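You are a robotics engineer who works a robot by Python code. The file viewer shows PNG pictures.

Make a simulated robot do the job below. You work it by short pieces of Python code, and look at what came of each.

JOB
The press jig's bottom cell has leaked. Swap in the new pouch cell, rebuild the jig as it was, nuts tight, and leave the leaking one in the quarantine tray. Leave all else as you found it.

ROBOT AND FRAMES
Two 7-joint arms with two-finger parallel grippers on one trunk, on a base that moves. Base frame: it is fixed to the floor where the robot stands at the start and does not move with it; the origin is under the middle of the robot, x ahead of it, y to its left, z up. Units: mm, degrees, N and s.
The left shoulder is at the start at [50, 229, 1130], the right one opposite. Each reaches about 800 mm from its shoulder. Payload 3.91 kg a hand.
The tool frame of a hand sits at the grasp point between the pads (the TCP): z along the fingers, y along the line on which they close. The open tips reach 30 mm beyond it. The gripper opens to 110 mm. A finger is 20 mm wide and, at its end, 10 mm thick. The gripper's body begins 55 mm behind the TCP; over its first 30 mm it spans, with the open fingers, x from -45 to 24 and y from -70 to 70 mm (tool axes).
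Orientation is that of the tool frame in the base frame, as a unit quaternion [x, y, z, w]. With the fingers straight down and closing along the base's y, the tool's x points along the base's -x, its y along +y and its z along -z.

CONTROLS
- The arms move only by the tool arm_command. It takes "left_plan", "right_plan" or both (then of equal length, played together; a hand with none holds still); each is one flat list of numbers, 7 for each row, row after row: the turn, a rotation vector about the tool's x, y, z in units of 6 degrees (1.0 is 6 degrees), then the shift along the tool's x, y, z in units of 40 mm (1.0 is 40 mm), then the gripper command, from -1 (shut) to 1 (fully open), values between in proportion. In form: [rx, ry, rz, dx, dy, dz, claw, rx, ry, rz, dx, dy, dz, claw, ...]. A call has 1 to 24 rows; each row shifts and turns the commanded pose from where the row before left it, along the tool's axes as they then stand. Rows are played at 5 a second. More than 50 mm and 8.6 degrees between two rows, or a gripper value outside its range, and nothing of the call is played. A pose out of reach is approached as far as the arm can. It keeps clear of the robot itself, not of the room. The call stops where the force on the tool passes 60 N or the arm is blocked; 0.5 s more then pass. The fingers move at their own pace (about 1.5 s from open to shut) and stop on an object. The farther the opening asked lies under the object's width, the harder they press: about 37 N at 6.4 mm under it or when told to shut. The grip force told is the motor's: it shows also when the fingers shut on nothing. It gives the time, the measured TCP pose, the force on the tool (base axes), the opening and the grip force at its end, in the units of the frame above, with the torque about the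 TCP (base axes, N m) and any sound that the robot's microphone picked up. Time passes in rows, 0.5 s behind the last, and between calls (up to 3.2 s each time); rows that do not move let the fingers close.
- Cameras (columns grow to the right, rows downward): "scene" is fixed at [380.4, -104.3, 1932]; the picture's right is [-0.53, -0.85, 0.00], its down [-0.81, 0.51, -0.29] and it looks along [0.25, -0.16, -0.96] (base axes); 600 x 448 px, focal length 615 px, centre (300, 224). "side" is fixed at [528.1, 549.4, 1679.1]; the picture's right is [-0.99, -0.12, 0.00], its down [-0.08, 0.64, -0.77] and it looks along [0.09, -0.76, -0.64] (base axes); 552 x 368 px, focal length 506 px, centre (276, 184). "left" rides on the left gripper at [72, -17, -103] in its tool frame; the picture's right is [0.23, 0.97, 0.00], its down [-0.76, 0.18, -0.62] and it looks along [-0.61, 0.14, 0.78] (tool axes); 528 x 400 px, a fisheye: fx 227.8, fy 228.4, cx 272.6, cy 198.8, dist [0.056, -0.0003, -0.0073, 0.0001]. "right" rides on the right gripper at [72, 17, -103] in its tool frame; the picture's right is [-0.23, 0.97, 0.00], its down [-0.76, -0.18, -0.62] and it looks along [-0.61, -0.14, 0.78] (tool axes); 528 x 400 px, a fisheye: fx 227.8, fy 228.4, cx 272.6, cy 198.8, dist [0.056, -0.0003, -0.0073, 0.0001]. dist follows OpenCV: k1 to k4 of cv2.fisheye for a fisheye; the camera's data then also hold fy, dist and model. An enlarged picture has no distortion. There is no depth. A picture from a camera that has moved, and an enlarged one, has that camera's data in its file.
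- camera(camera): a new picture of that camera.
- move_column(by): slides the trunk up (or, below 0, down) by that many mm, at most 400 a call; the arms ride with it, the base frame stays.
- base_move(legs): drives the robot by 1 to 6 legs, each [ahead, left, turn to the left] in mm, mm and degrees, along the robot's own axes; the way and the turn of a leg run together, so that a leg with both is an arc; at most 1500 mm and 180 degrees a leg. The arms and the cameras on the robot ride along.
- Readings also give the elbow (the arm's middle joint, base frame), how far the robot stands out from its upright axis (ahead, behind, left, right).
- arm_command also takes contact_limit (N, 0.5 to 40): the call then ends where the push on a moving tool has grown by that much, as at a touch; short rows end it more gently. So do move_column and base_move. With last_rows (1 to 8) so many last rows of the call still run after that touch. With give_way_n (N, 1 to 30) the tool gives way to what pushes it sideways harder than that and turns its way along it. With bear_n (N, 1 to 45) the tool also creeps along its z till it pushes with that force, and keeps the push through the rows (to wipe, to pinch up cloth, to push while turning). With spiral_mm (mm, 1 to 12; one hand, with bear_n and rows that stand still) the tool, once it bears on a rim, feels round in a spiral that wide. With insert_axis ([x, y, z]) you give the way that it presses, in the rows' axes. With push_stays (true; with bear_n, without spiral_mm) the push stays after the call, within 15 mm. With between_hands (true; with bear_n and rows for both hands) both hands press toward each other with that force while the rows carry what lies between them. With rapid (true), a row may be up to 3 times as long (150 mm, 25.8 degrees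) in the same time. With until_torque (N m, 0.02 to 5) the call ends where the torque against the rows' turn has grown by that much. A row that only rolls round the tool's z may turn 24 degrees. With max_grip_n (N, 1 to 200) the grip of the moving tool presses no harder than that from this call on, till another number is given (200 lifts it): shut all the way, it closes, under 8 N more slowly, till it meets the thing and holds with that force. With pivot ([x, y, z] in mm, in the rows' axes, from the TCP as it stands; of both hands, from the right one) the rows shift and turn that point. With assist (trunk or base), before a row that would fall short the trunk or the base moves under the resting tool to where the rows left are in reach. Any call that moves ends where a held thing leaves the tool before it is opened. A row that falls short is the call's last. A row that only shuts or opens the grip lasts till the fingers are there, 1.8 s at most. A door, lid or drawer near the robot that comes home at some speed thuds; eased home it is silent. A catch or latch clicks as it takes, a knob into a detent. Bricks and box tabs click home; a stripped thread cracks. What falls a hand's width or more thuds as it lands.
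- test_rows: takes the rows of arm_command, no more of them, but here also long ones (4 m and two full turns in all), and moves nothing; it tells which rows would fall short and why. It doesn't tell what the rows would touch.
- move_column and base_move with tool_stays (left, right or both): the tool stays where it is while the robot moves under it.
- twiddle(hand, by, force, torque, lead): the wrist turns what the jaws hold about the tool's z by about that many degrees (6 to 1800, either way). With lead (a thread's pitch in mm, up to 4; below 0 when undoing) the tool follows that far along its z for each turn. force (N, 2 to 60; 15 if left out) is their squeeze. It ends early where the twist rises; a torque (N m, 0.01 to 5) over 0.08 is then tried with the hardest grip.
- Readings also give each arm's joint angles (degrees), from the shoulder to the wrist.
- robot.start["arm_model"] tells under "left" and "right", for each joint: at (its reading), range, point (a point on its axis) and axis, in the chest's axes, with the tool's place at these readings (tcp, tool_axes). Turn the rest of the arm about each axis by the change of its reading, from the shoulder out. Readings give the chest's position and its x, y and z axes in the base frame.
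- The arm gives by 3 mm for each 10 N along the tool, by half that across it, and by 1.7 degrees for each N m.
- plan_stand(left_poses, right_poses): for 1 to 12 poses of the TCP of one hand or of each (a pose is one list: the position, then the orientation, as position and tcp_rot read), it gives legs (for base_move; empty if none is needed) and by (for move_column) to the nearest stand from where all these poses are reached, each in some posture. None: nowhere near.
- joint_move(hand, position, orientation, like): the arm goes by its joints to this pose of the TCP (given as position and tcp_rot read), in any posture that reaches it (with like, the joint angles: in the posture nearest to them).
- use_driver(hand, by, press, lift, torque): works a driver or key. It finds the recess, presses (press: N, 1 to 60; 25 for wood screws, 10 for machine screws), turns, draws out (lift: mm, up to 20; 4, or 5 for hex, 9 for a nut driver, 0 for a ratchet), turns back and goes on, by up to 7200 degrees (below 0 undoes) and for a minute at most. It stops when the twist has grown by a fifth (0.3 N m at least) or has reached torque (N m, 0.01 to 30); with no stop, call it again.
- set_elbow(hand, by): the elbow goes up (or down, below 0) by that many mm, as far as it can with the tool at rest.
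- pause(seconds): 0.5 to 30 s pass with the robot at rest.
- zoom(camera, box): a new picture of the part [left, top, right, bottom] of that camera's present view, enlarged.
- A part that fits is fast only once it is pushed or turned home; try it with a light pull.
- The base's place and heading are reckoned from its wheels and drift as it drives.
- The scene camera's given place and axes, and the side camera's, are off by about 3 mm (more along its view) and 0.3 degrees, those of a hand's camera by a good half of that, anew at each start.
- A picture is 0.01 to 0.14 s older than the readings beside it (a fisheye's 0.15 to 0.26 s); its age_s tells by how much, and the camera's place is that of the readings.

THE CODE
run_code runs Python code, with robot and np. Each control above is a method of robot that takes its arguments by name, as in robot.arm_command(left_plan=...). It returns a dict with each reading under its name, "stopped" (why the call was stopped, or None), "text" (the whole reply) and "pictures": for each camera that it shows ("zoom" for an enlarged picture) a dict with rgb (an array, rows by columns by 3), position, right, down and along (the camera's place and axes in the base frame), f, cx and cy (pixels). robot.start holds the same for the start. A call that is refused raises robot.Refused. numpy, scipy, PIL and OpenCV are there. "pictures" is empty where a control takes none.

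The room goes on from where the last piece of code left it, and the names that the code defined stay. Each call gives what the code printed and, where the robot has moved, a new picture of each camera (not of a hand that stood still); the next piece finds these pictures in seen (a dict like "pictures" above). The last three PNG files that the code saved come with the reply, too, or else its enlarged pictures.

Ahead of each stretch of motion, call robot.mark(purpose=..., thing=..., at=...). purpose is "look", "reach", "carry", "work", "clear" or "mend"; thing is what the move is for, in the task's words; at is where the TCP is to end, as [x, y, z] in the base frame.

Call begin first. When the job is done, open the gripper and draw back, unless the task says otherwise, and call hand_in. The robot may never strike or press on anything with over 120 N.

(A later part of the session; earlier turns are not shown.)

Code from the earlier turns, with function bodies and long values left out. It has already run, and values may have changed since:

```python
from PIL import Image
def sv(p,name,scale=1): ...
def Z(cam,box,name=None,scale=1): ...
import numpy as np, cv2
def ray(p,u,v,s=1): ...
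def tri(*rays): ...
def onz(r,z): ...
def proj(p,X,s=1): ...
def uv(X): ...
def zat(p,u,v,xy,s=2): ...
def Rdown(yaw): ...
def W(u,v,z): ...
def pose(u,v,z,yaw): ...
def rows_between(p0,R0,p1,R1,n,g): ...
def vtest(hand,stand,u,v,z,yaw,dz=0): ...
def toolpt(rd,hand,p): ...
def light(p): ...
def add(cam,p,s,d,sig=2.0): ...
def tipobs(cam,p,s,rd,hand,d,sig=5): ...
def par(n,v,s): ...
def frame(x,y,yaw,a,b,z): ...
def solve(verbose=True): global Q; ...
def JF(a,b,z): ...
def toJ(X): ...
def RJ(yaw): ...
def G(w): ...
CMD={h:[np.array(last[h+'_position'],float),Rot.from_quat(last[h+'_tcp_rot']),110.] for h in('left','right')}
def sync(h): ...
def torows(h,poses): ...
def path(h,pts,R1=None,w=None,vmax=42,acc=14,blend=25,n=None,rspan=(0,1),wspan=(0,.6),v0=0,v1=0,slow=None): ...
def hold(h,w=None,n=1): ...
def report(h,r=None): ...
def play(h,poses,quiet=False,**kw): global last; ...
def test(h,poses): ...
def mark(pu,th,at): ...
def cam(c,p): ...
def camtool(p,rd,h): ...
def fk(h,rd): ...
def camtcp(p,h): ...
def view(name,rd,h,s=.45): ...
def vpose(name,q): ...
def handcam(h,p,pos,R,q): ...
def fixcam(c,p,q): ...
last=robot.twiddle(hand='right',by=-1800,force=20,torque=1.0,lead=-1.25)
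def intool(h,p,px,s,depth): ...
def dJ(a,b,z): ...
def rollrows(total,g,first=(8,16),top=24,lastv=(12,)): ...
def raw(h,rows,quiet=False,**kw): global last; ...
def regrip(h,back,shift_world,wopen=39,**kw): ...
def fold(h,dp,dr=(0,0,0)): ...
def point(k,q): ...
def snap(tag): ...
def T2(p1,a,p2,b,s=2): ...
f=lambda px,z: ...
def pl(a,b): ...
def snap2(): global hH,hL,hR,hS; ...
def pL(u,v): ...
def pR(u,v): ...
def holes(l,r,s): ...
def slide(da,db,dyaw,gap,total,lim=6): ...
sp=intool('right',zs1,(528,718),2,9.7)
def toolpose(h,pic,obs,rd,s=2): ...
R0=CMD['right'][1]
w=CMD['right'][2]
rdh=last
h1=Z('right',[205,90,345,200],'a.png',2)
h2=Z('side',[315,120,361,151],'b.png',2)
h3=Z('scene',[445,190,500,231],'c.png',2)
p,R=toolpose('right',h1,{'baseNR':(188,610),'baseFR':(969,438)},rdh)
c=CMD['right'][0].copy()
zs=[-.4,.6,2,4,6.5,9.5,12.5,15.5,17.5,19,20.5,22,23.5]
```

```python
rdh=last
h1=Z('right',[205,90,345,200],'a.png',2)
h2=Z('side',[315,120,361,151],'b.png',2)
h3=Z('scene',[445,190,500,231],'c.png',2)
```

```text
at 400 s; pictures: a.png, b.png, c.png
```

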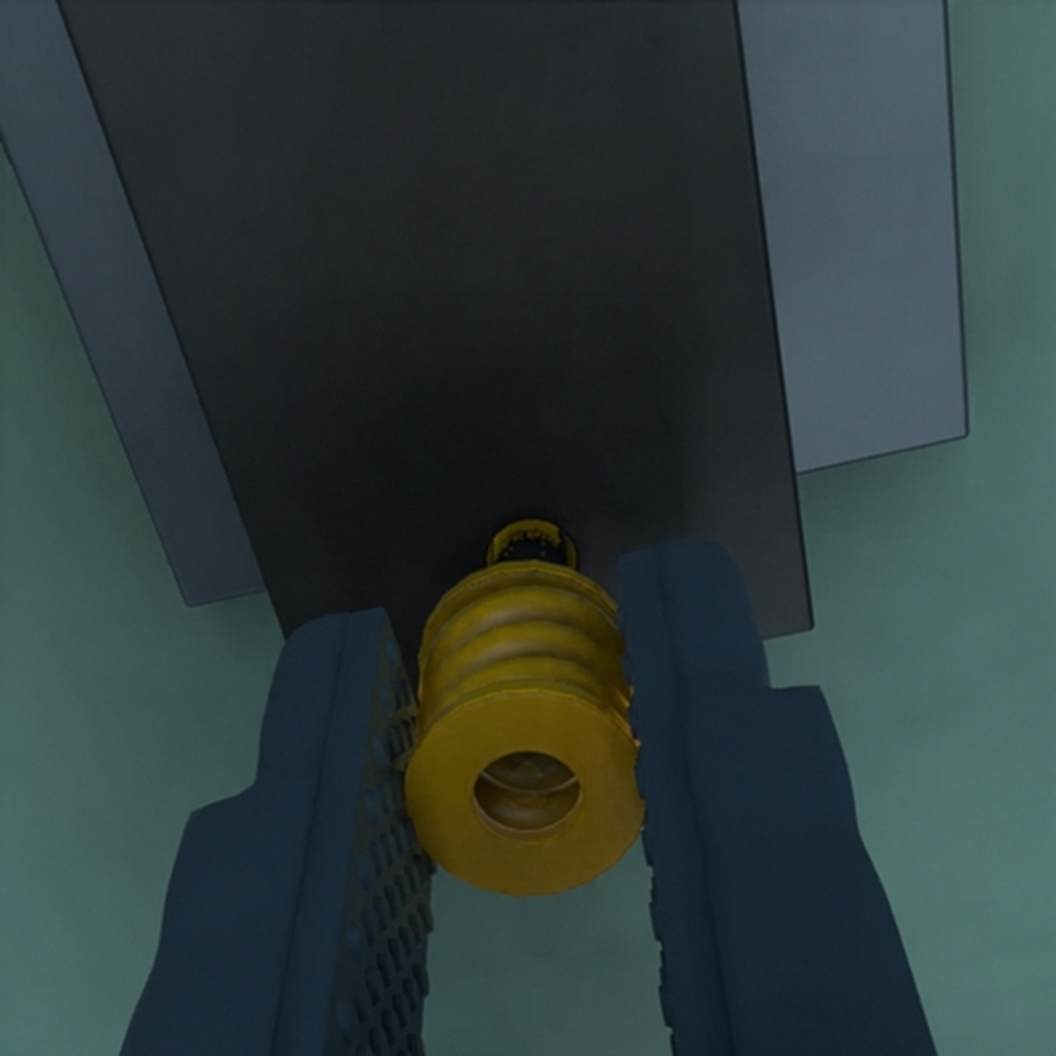

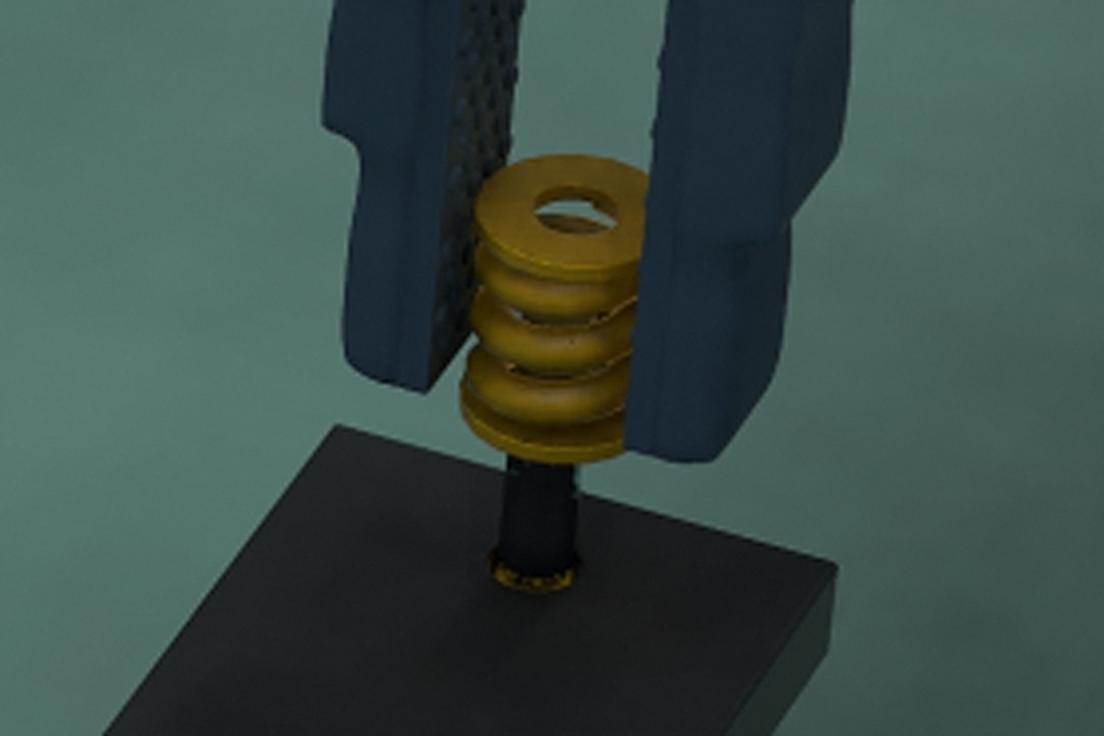

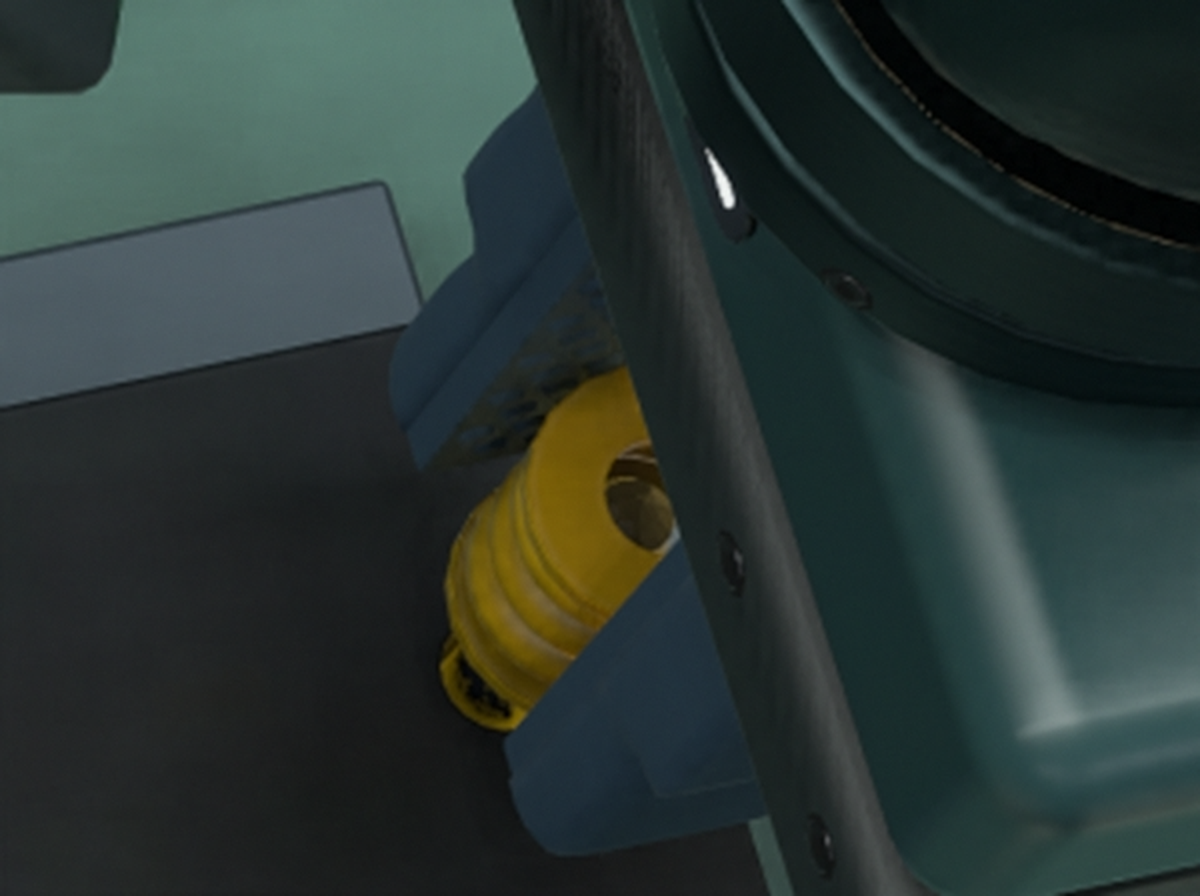

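```python
print(T2(h3,(661,498),h2,(576,209)))
cs=cam('side',h2);cc_=cam('scene',h3)
for z in (984.5,959.5): print(z,proj(cs,JF(0,-100,z),2),proj(cc_,JF(0,-100,z),2))
print(proj(cc_,JF(0,-100,977.2),2),proj(cs,JF(0,-100,952),2))
p,R=toolpose('right',h1,{'baseNR':(188,607),'baseFR':(969,434)},rdh)
print(toJ(p),toJ(p+R.apply(sp+[-.15,0,0])))
```

```text
(array([ -0.88, -99.55, 985.09]), np.float64(0.04))
984.5 [568.82 209.07] [660.48 487.28]
959.5 [549.81 407.86] [572.62 590.42]
[634.39 517.9 ] [544.21 466.52]
[ -0.68 -99.63 994.33] [ -0.51 -99.89 984.63]
at 400 s; pictures: none, as the robot has not moved
```

```python
CMD['right'][0][2]=994.6
c=CMD['right'][0].copy()
zs=[-1,-.6,.6,2,4,6.5,9.5,12.5,15.5,17.5,19,20.5,22,23.5]
play('right',[(c+dJ(.9,-.25,-z),R0,w) for z in zs],contact_limit=6)
```

```text
[right t=401.3] J=[  0.1 -98.9 994.7] meas-cmd=[-0.8  1.9 23.6] drot=[0.23 0.12 0.15] F=[0.5 2.1 0.3] T=[ 0.1  -0.02 -0.02] w=20.2 gf=10.9 stop=stopped in row 6 (right hand): the force on the tool changed by as much as was asked; the commanded pose now lies on the row's line, as far along as the tool got
    right joints allow a turn about the tool's z of: [180.0, -160.0] | stopped in row 6 (right hand): the force on the tool changed by as much as was asked; the commanded pose now lies on the row's line, as far along as the tool got
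at 401 s; pictures: scene, side
```

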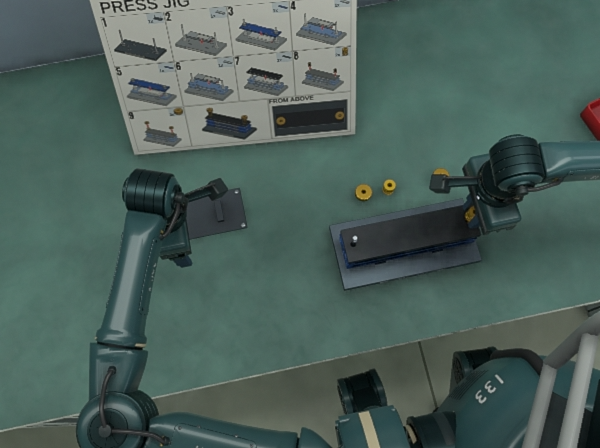

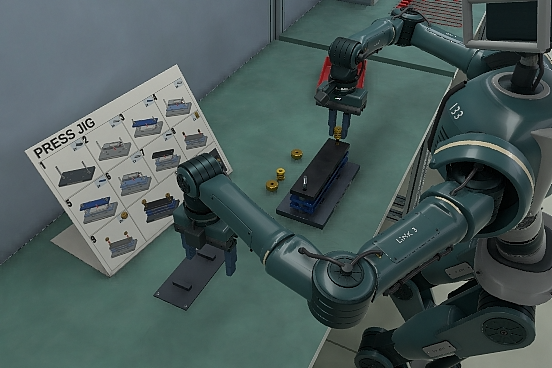

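```python
rdh=last
h1=Z('right',[205,90,345,200],'a.png',2)
h2=Z('side',[315,120,361,151],'b.png',2)
h3=Z('scene',[445,190,500,231],'c.png',2)
```

```text
at 401 s; pictures: a.png, b.png, c.png
```

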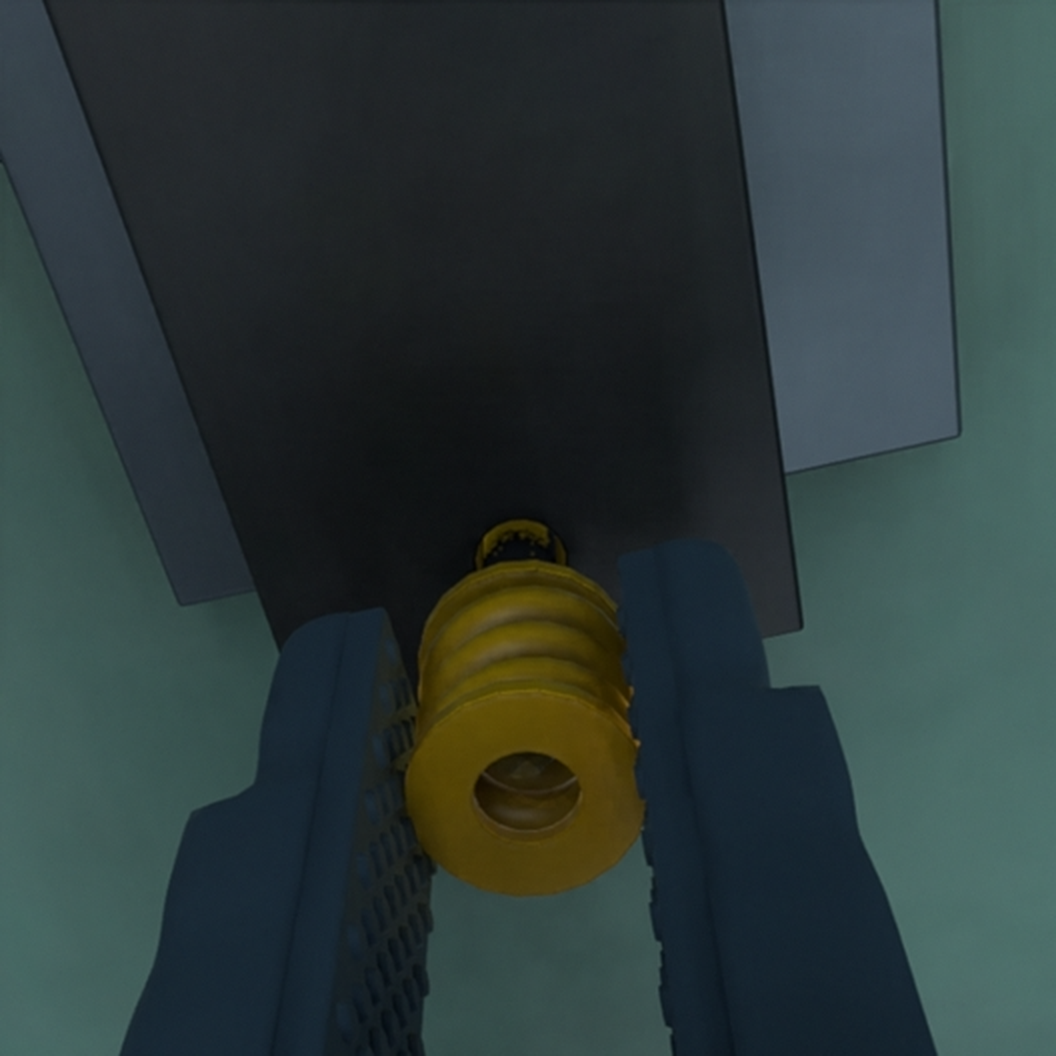

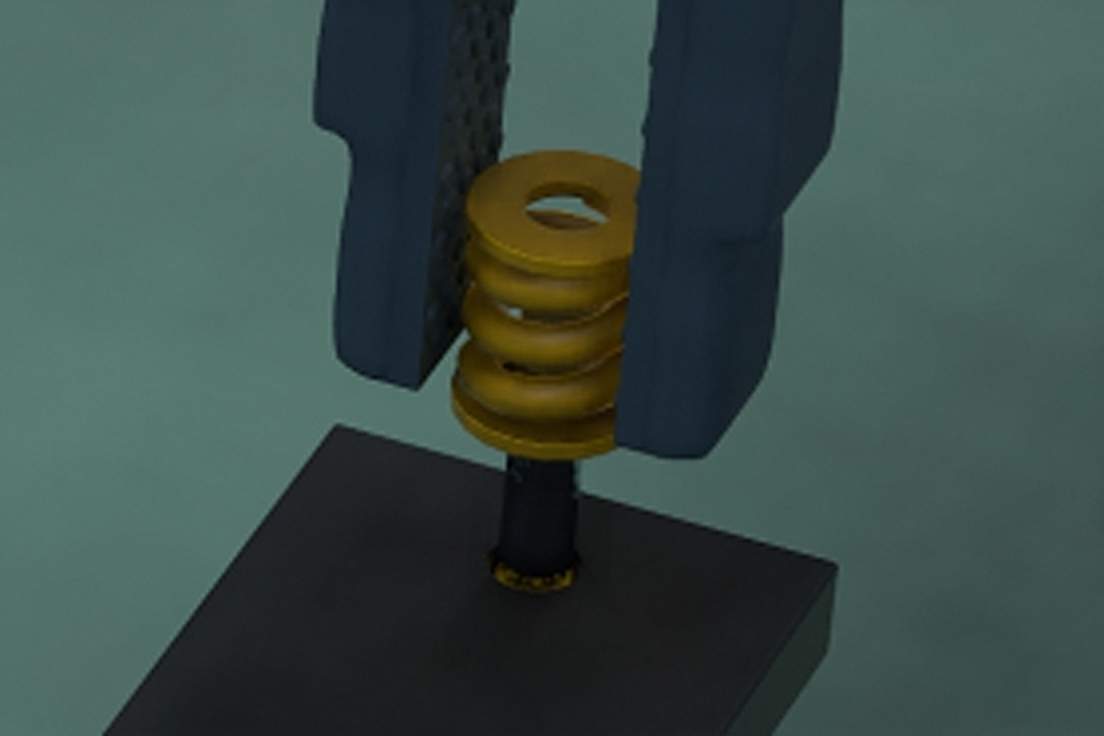

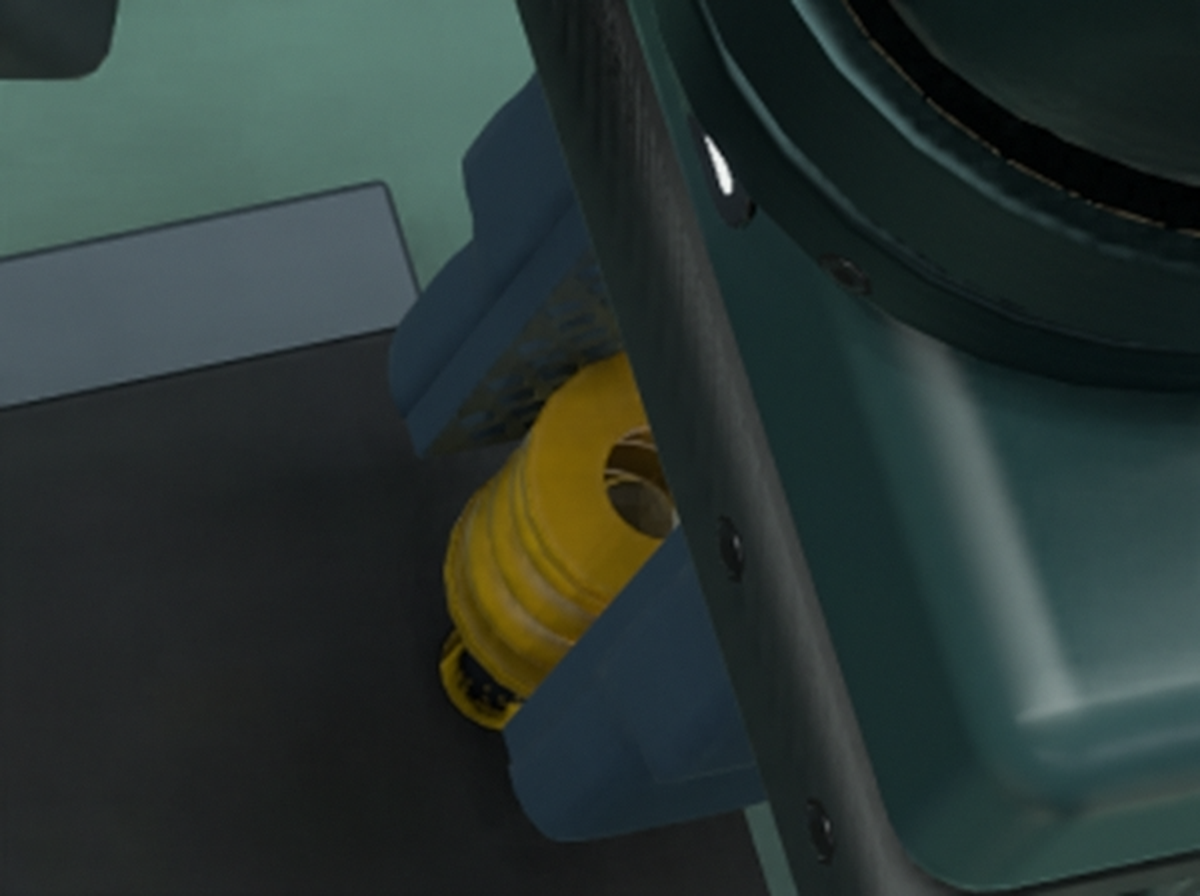

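```python
CMD['right'][0][2]=994.6
c=CMD['right'][0].copy()
zs=[-1.2,-.8,.6,2,4,6.5,9.5,12.5,15.5,17.5,19,20.5,22,23.5]
play('right',[(c+dJ(-.15,.85,-z),R0,w) for z in zs],contact_limit=7)
```

```text
[right t=403.0] J=[  0.1 -98.7 994.7] meas-cmd=[-0.7  1.2 23.6] drot=[-0.09  0.07  0.15] F=[-0.6  1.   0.1] T=[ 0.02 -0.   -0.02] w=20.2 gf=11.1 stop=stopped in row 6 (right hand): the force on the tool changed by as much as was asked; the commanded pose now lies on the row's line, as far along as the tool got
    right joints allow a turn about the tool's z of: [180.0, -160.0] | stopped in row 6 (right hand): the force on the tool changed by as much as was asked; the commanded pose now lies on the row's line, as far along as the tool got
at 403 s; pictures: scene, side
```

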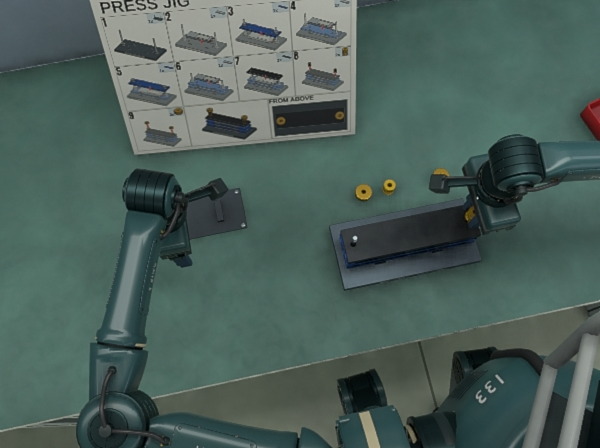

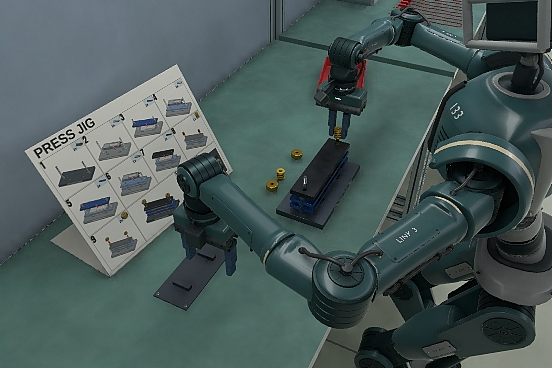

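```python
rdh=last
h1=Z('right',[235,115,315,205],'a.png',2)
h2=Z('side',[315,120,361,151])
h3=Z('scene',[445,190,500,231])
def overlay(p,c,name,circles):
    im=cv2.resize(p['rgb'],None,fx=2,fy=2,interpolation=cv2.INTER_CUBIC).copy();cc=cam(c,p)
    for (a,b,z,r) in circles:
        for t in np.linspace(0,2*np.pi,48,endpoint=False):
            u,v=proj(cc,JF(a+r*np.cos(t),b+r*np.sin(t),z),2);cv2.circle(im,(int(round(u)),int(round(v))),1,(255,0,255),-1)
    Image.fromarray(im).save(name)
C=[(0,-100,984.8,4.5),(0,-100,984.8,10),(0,-100,959.8,10),(0,-100,945,4),(0,-100,977.2,3)]
overlay(h2,'side','b.png',C);overlay(h3,'scene','c.png',C)
```

```text
at 403 s; pictures: a.png, b.png, c.png
```

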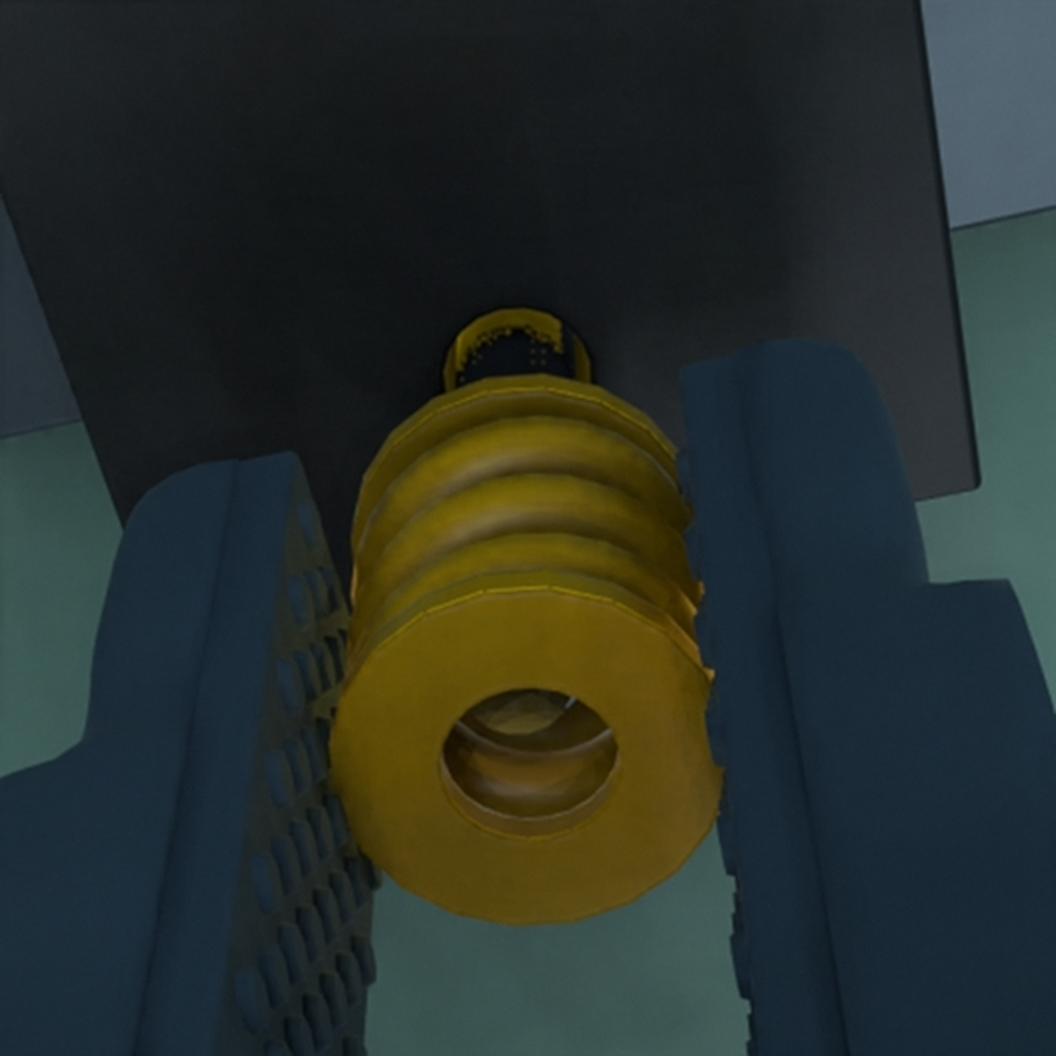

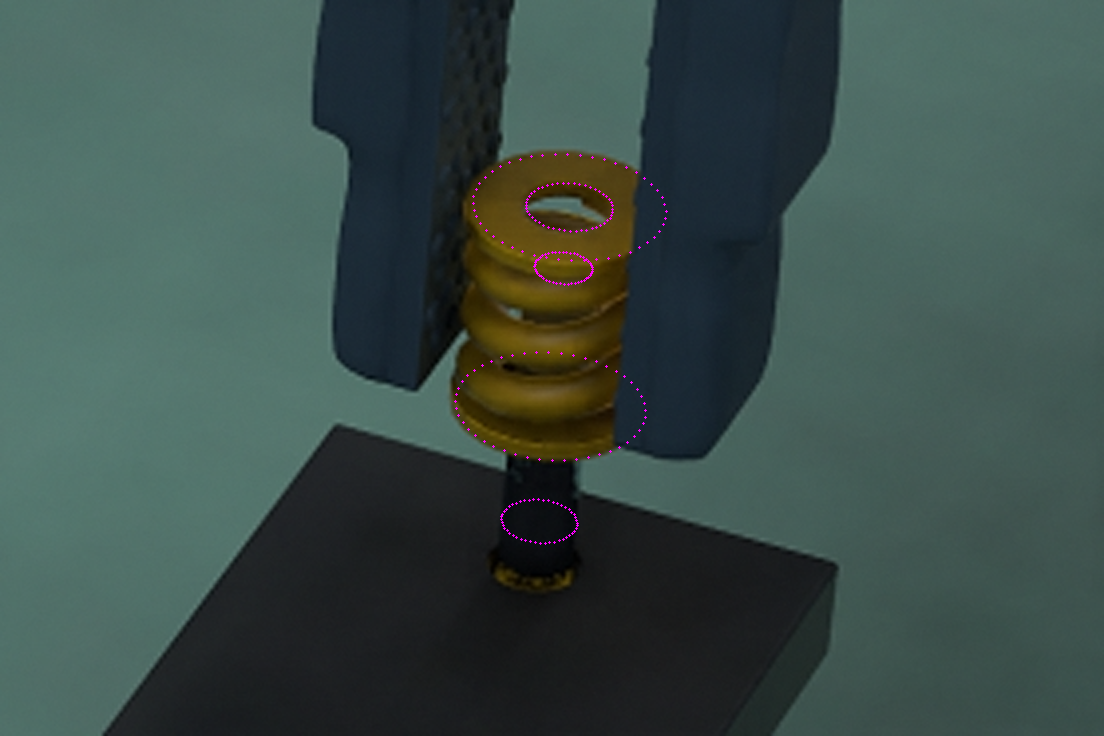

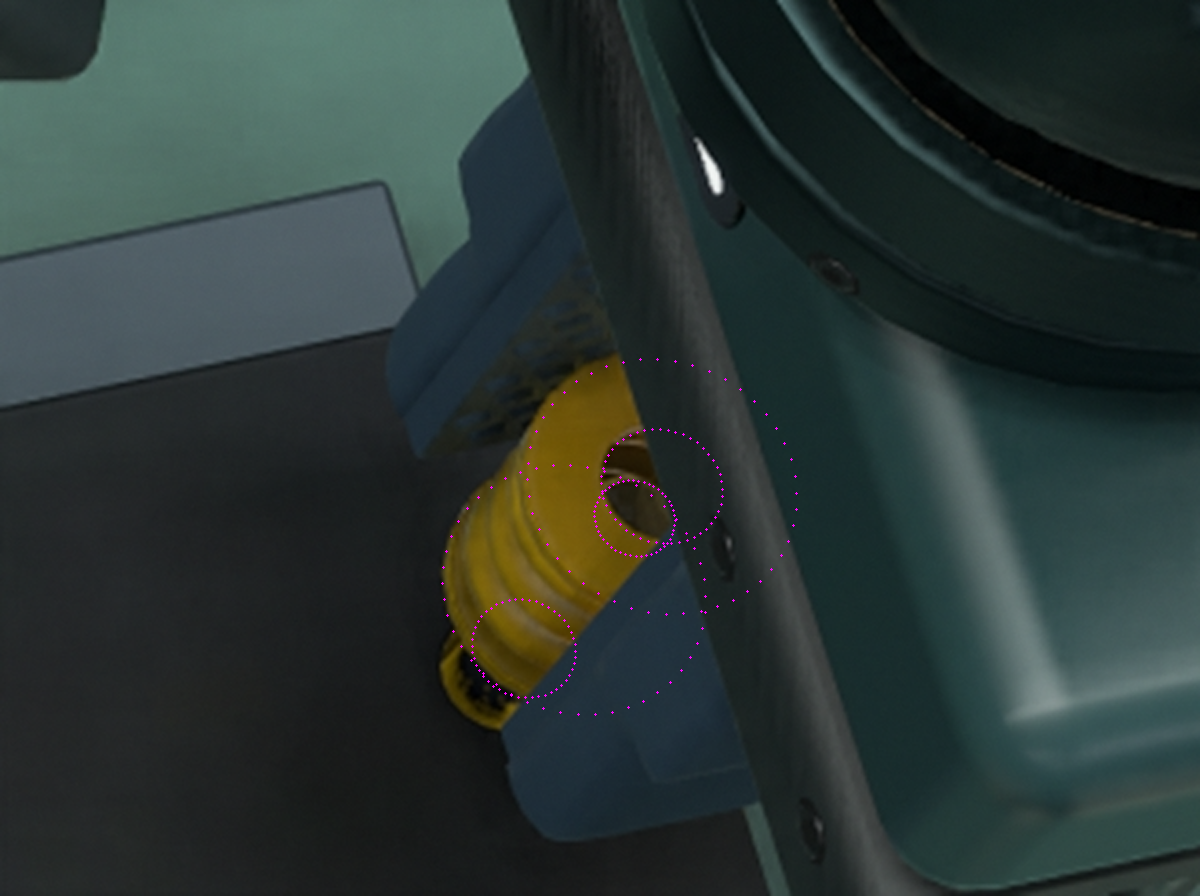

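```python
CMD['right'][0][2]=994.6
play('right',hold('right',27,2))
h2=Z('side',[315,120,361,151],'b.png',2)
```

```text
[right t=403.5] J=[  1.2 -99.2 993.4] meas-cmd=[ 0.4  0.8 -1.2] drot=[-0.19  0.13  0.08] F=[ 0.1  0.1 -0.3] T=[-0.03 -0.02  0.02] w=27.2 gf=0.1 stop=None
    right joints allow a turn about the tool's z of: [180.0, -160.0]
at 404 s; pictures: scene, right, side, b.png
```

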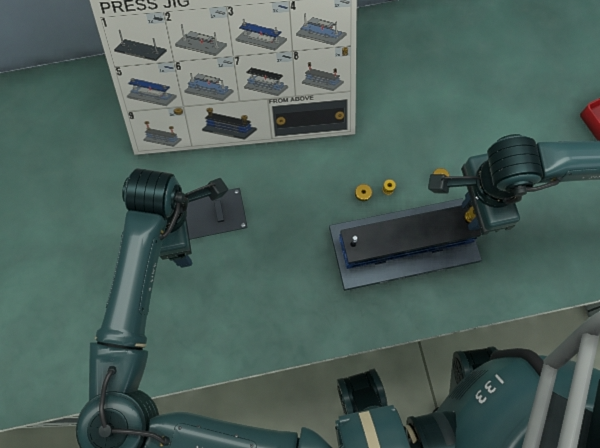

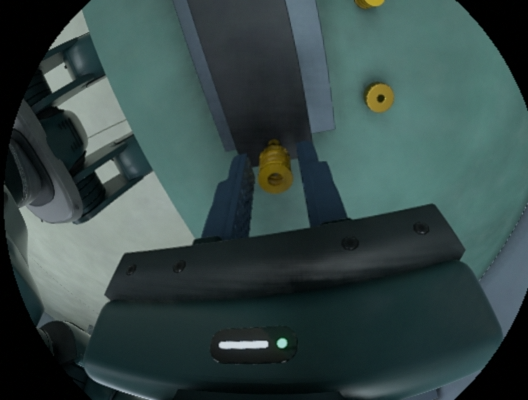

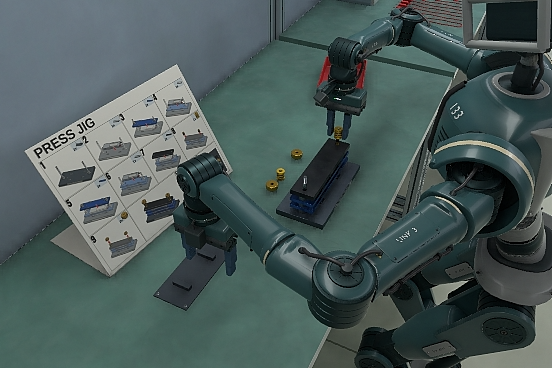

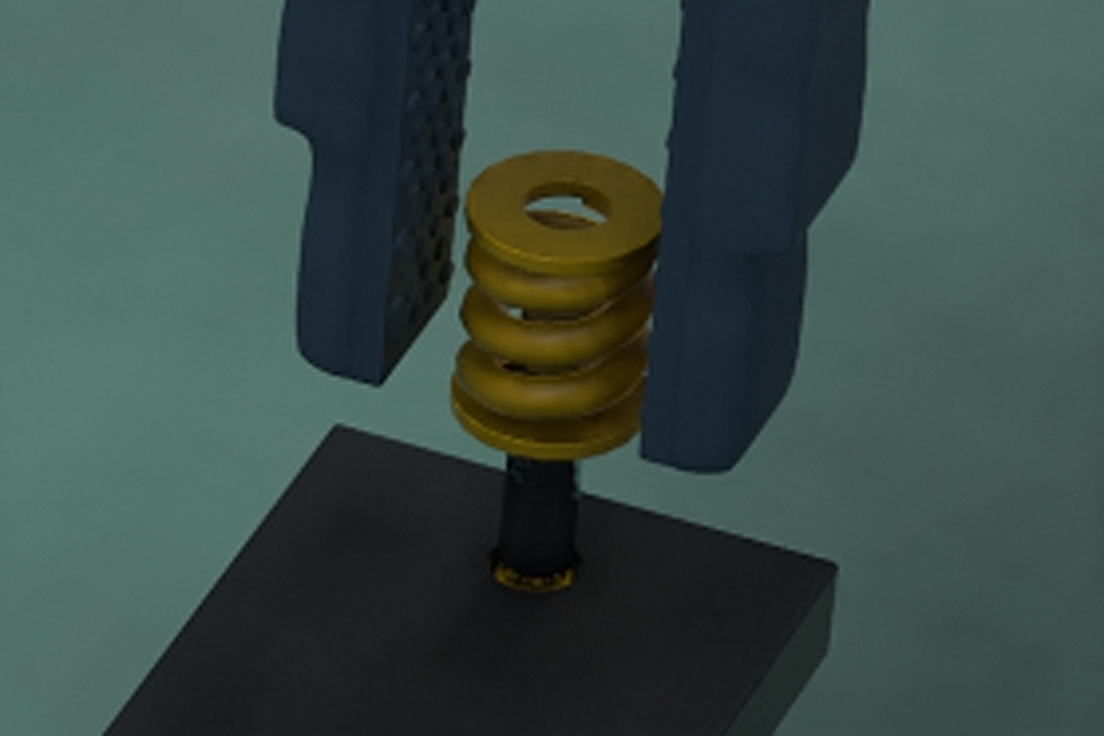

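```python
rdh=last
h1=Z('right',[235,115,315,205],'a.png',2)
h2=Z('side',[322,124,356,147])
h3=Z('scene',[455,200,490,226])
C=[(0,-100,984.8,4.5),(0,-100,984.8,10.5),(0,-100,959.8,10.5),(0,-100,945,4)]
overlay(h2,'side','b.png',C);overlay(h3,'scene','c.png',C)
```

```text
at 404 s; pictures: a.png, b.png, c.png
```

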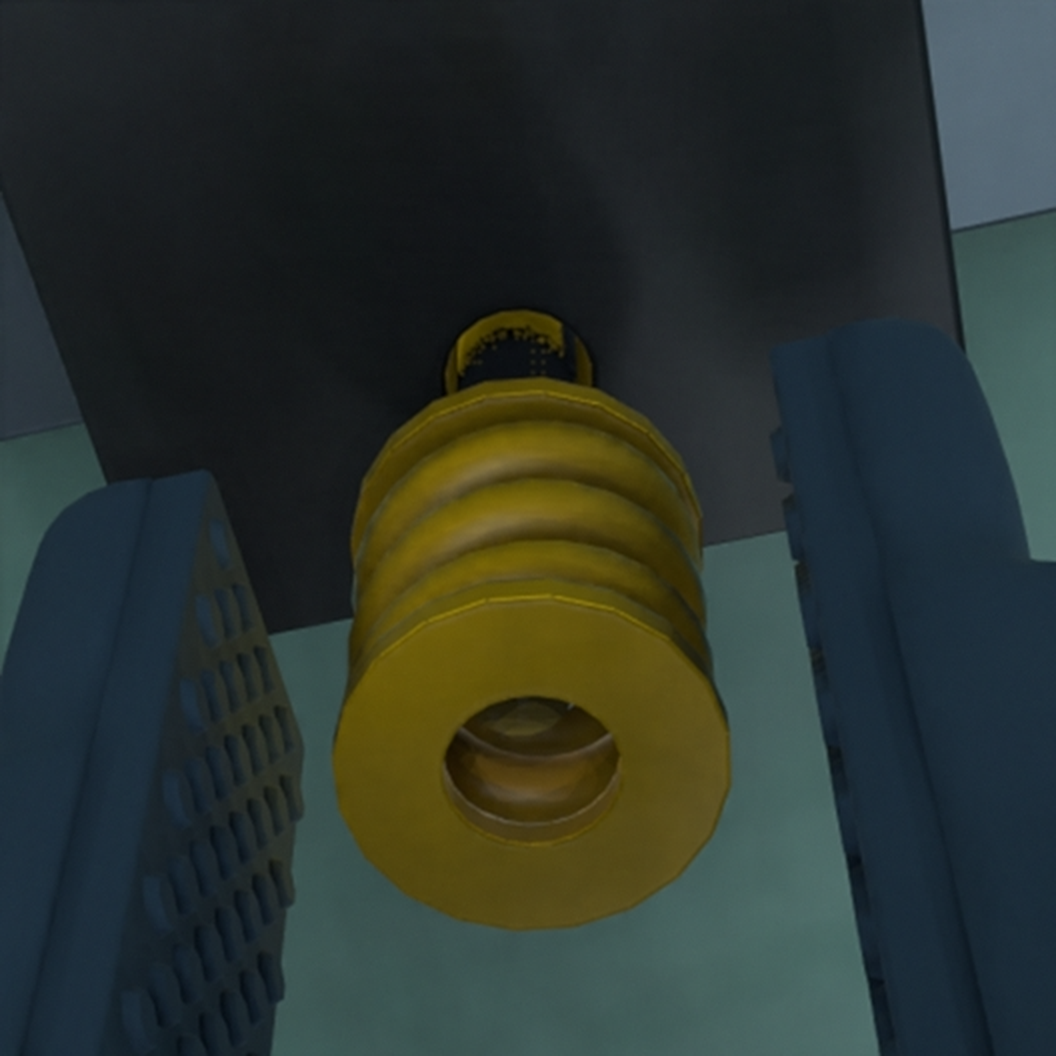

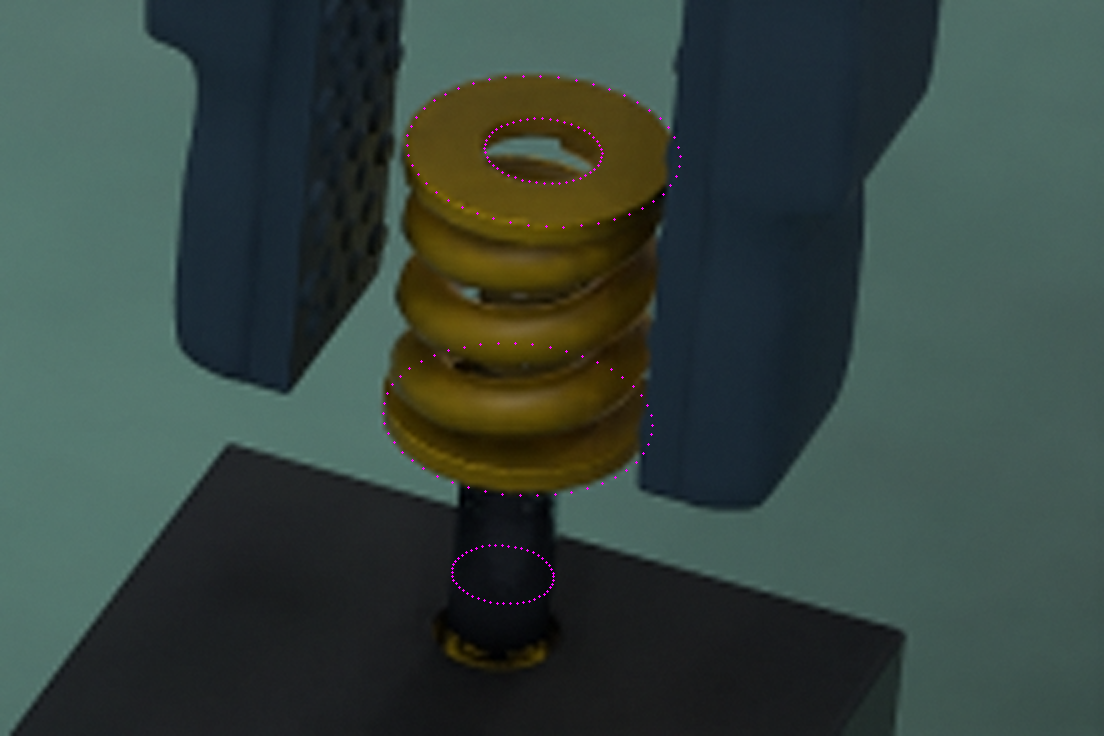

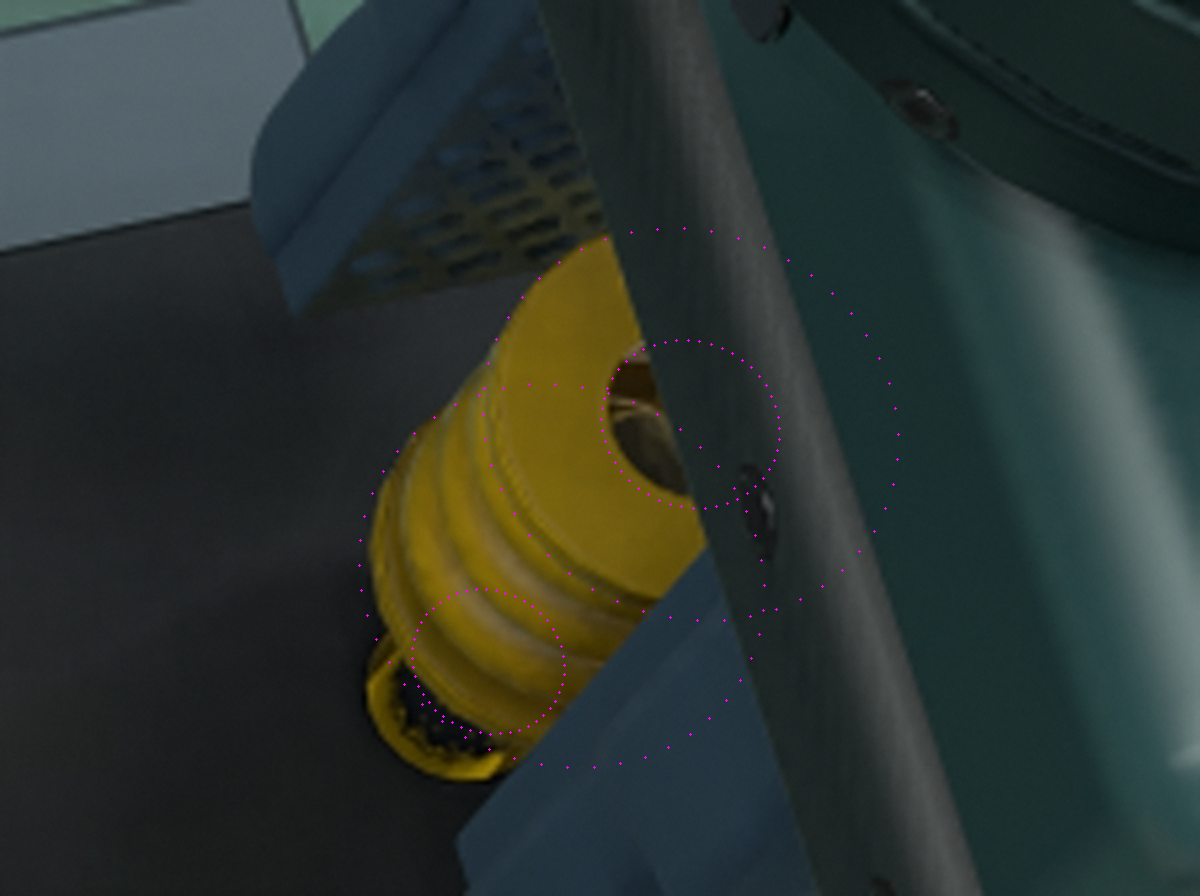

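```python
c=CMD['right'][0].copy()
mark('mend','right spring',JF(0,-100,975))
play('right',[(c+dJ(-.35,0,0),R0,27),(c+dJ(-.35,0,0),R0,0)],max_grip_n=20)
r=play('right',hold('right',0,3),bear_n=8,spiral_mm=2)
h2=Z('side',[315,120,361,151],'b.png',2)
```

```text
[right t=404.5] J=[  1.  -99.3 993.5] meas-cmd=[ 0.5  0.7 -1.1] drot=[0.07 0.09 0.15] F=[0.6 0.4 0. ] T=[0.02 0.02 0.  ] w=20.0 gf=18.0 stop=None
    right joints allow a turn about the tool's z of: [180.0, -160.0]
[right t=411.0] J=[ -0.8 -98.3 974.5] meas-cmd=[ -1.3   1.6 -20.1] drot=[-0.1  -0.35  0.15] F=[ 1.   0.5 -0.6] T=[-0.01 -0.03 -0.02] w=20.0 gf=17.6 stop=stopped in row 3 (right hand): it sank and bears again, or is held from two sides; the commanded pose is now the measured one
    right joints allow a turn about the tool's z of: [180.0, -160.0] | the right tool went since the first touch: [-0.1, 1.3, -19.8] | stopped in row 3 (right hand): it sank and bears again, or is held from two sides; the commanded pose is now the measured one
at 411 s; pictures: scene, right, side, b.png
```

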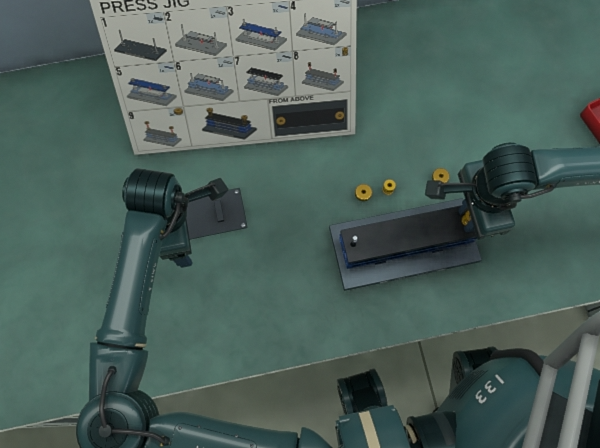

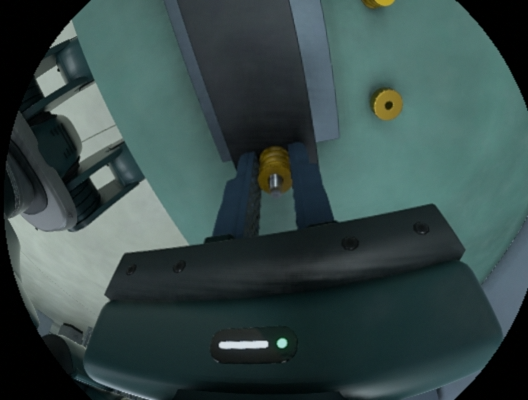

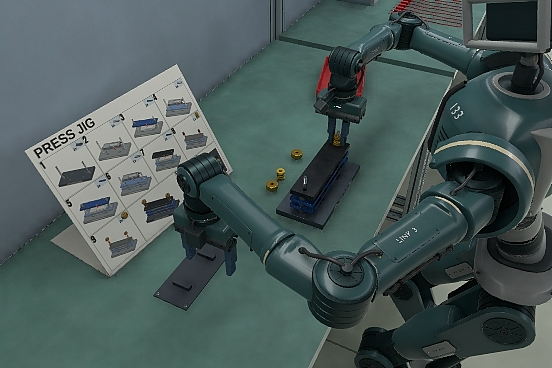

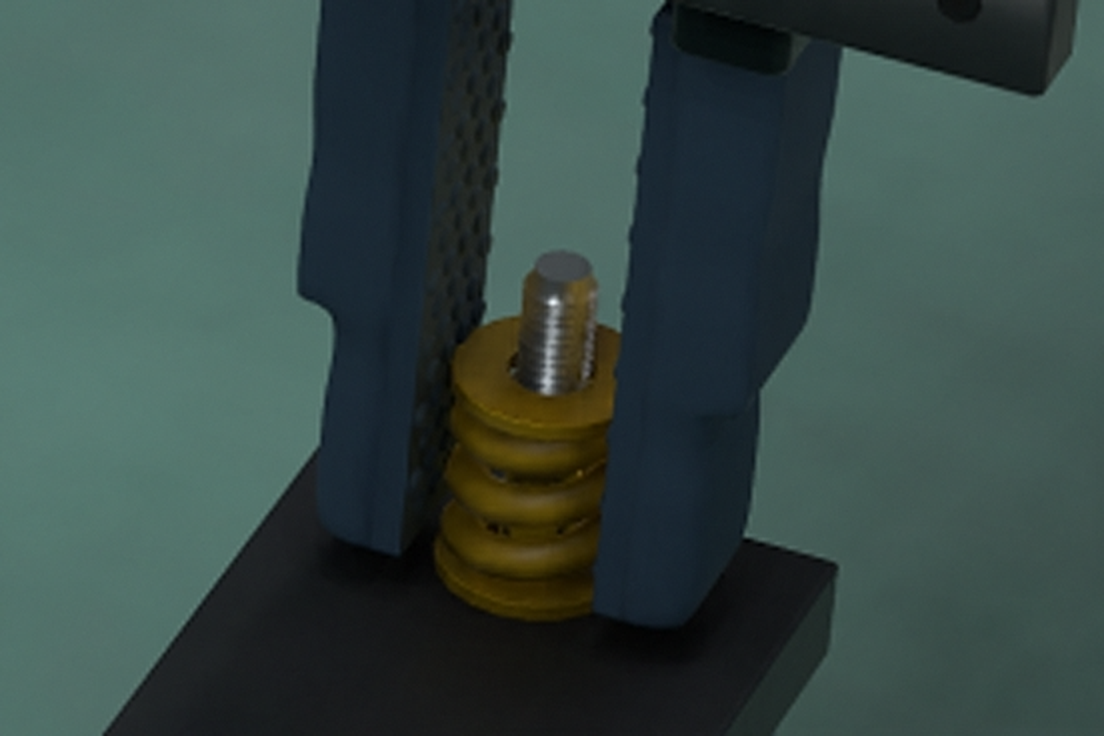

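```python
sync('right');fold('right',(.4,-.8,0),(0.05,.2,0))
ps=hold('right',34,1);CMD['right'][2]=34
c=CMD['right'][0].copy()
ps+=path('right',[[c[0],c[1],1030],JF(109,1.6,1030),JF(109,1.6,896)],RJ(-90),w=36,blend=[20,60],vmax=42,acc=12,slow=(0,25,14))
ps+=[(ps[-1][0],ps[-1][1],0)]*2
print(len(ps),[(toJ(p[0]).round().tolist()) for p in ps])
mark('reach','left spring',ps[-1][0])
play('right',ps,max_grip_n=18)
zs1=Z('right',[205,100,345,210],'a.png',2)
```

```text
19 [[-0.0, -99.0, 974.0], [-0.0, -99.0, 980.0], [-0.0, -99.0, 997.0], [1.0, -98.0, 1019.0], [9.0, -90.0, 1029.0], [28.0, -73.0, 1030.0], [52.0, -50.0, 1030.0], [72.0, -32.0, 1030.0], [87.0, -19.0, 1025.0], [98.0, -9.0, 1015.0], [105.0, -2.0, 1000.0], [109.0, 1.0, 980.0], [109.0, 2.0, 954.0], [109.0, 2.0, 930.0], [109.0, 2.0, 915.0], [109.0, 2.0, 902.0], [109.0, 2.0, 896.0], [109.0, 2.0, 896.0], [109.0, 2.0, 896.0]]
[right t=416.3] J=[109.3   1.3 895.1] meas-cmd=[ 0.3 -0.3 -0.9] drot=[-0.1  -0.35  0.24] F=[ 0.2 -0.2 -0.1] T=[0.01 0.01 0.02] w=20.0 gf=16.1 stop=None
    right joints allow a turn about the tool's z of: [200.0, -140.0]
at 416 s; pictures: scene, right, side, a.png
```

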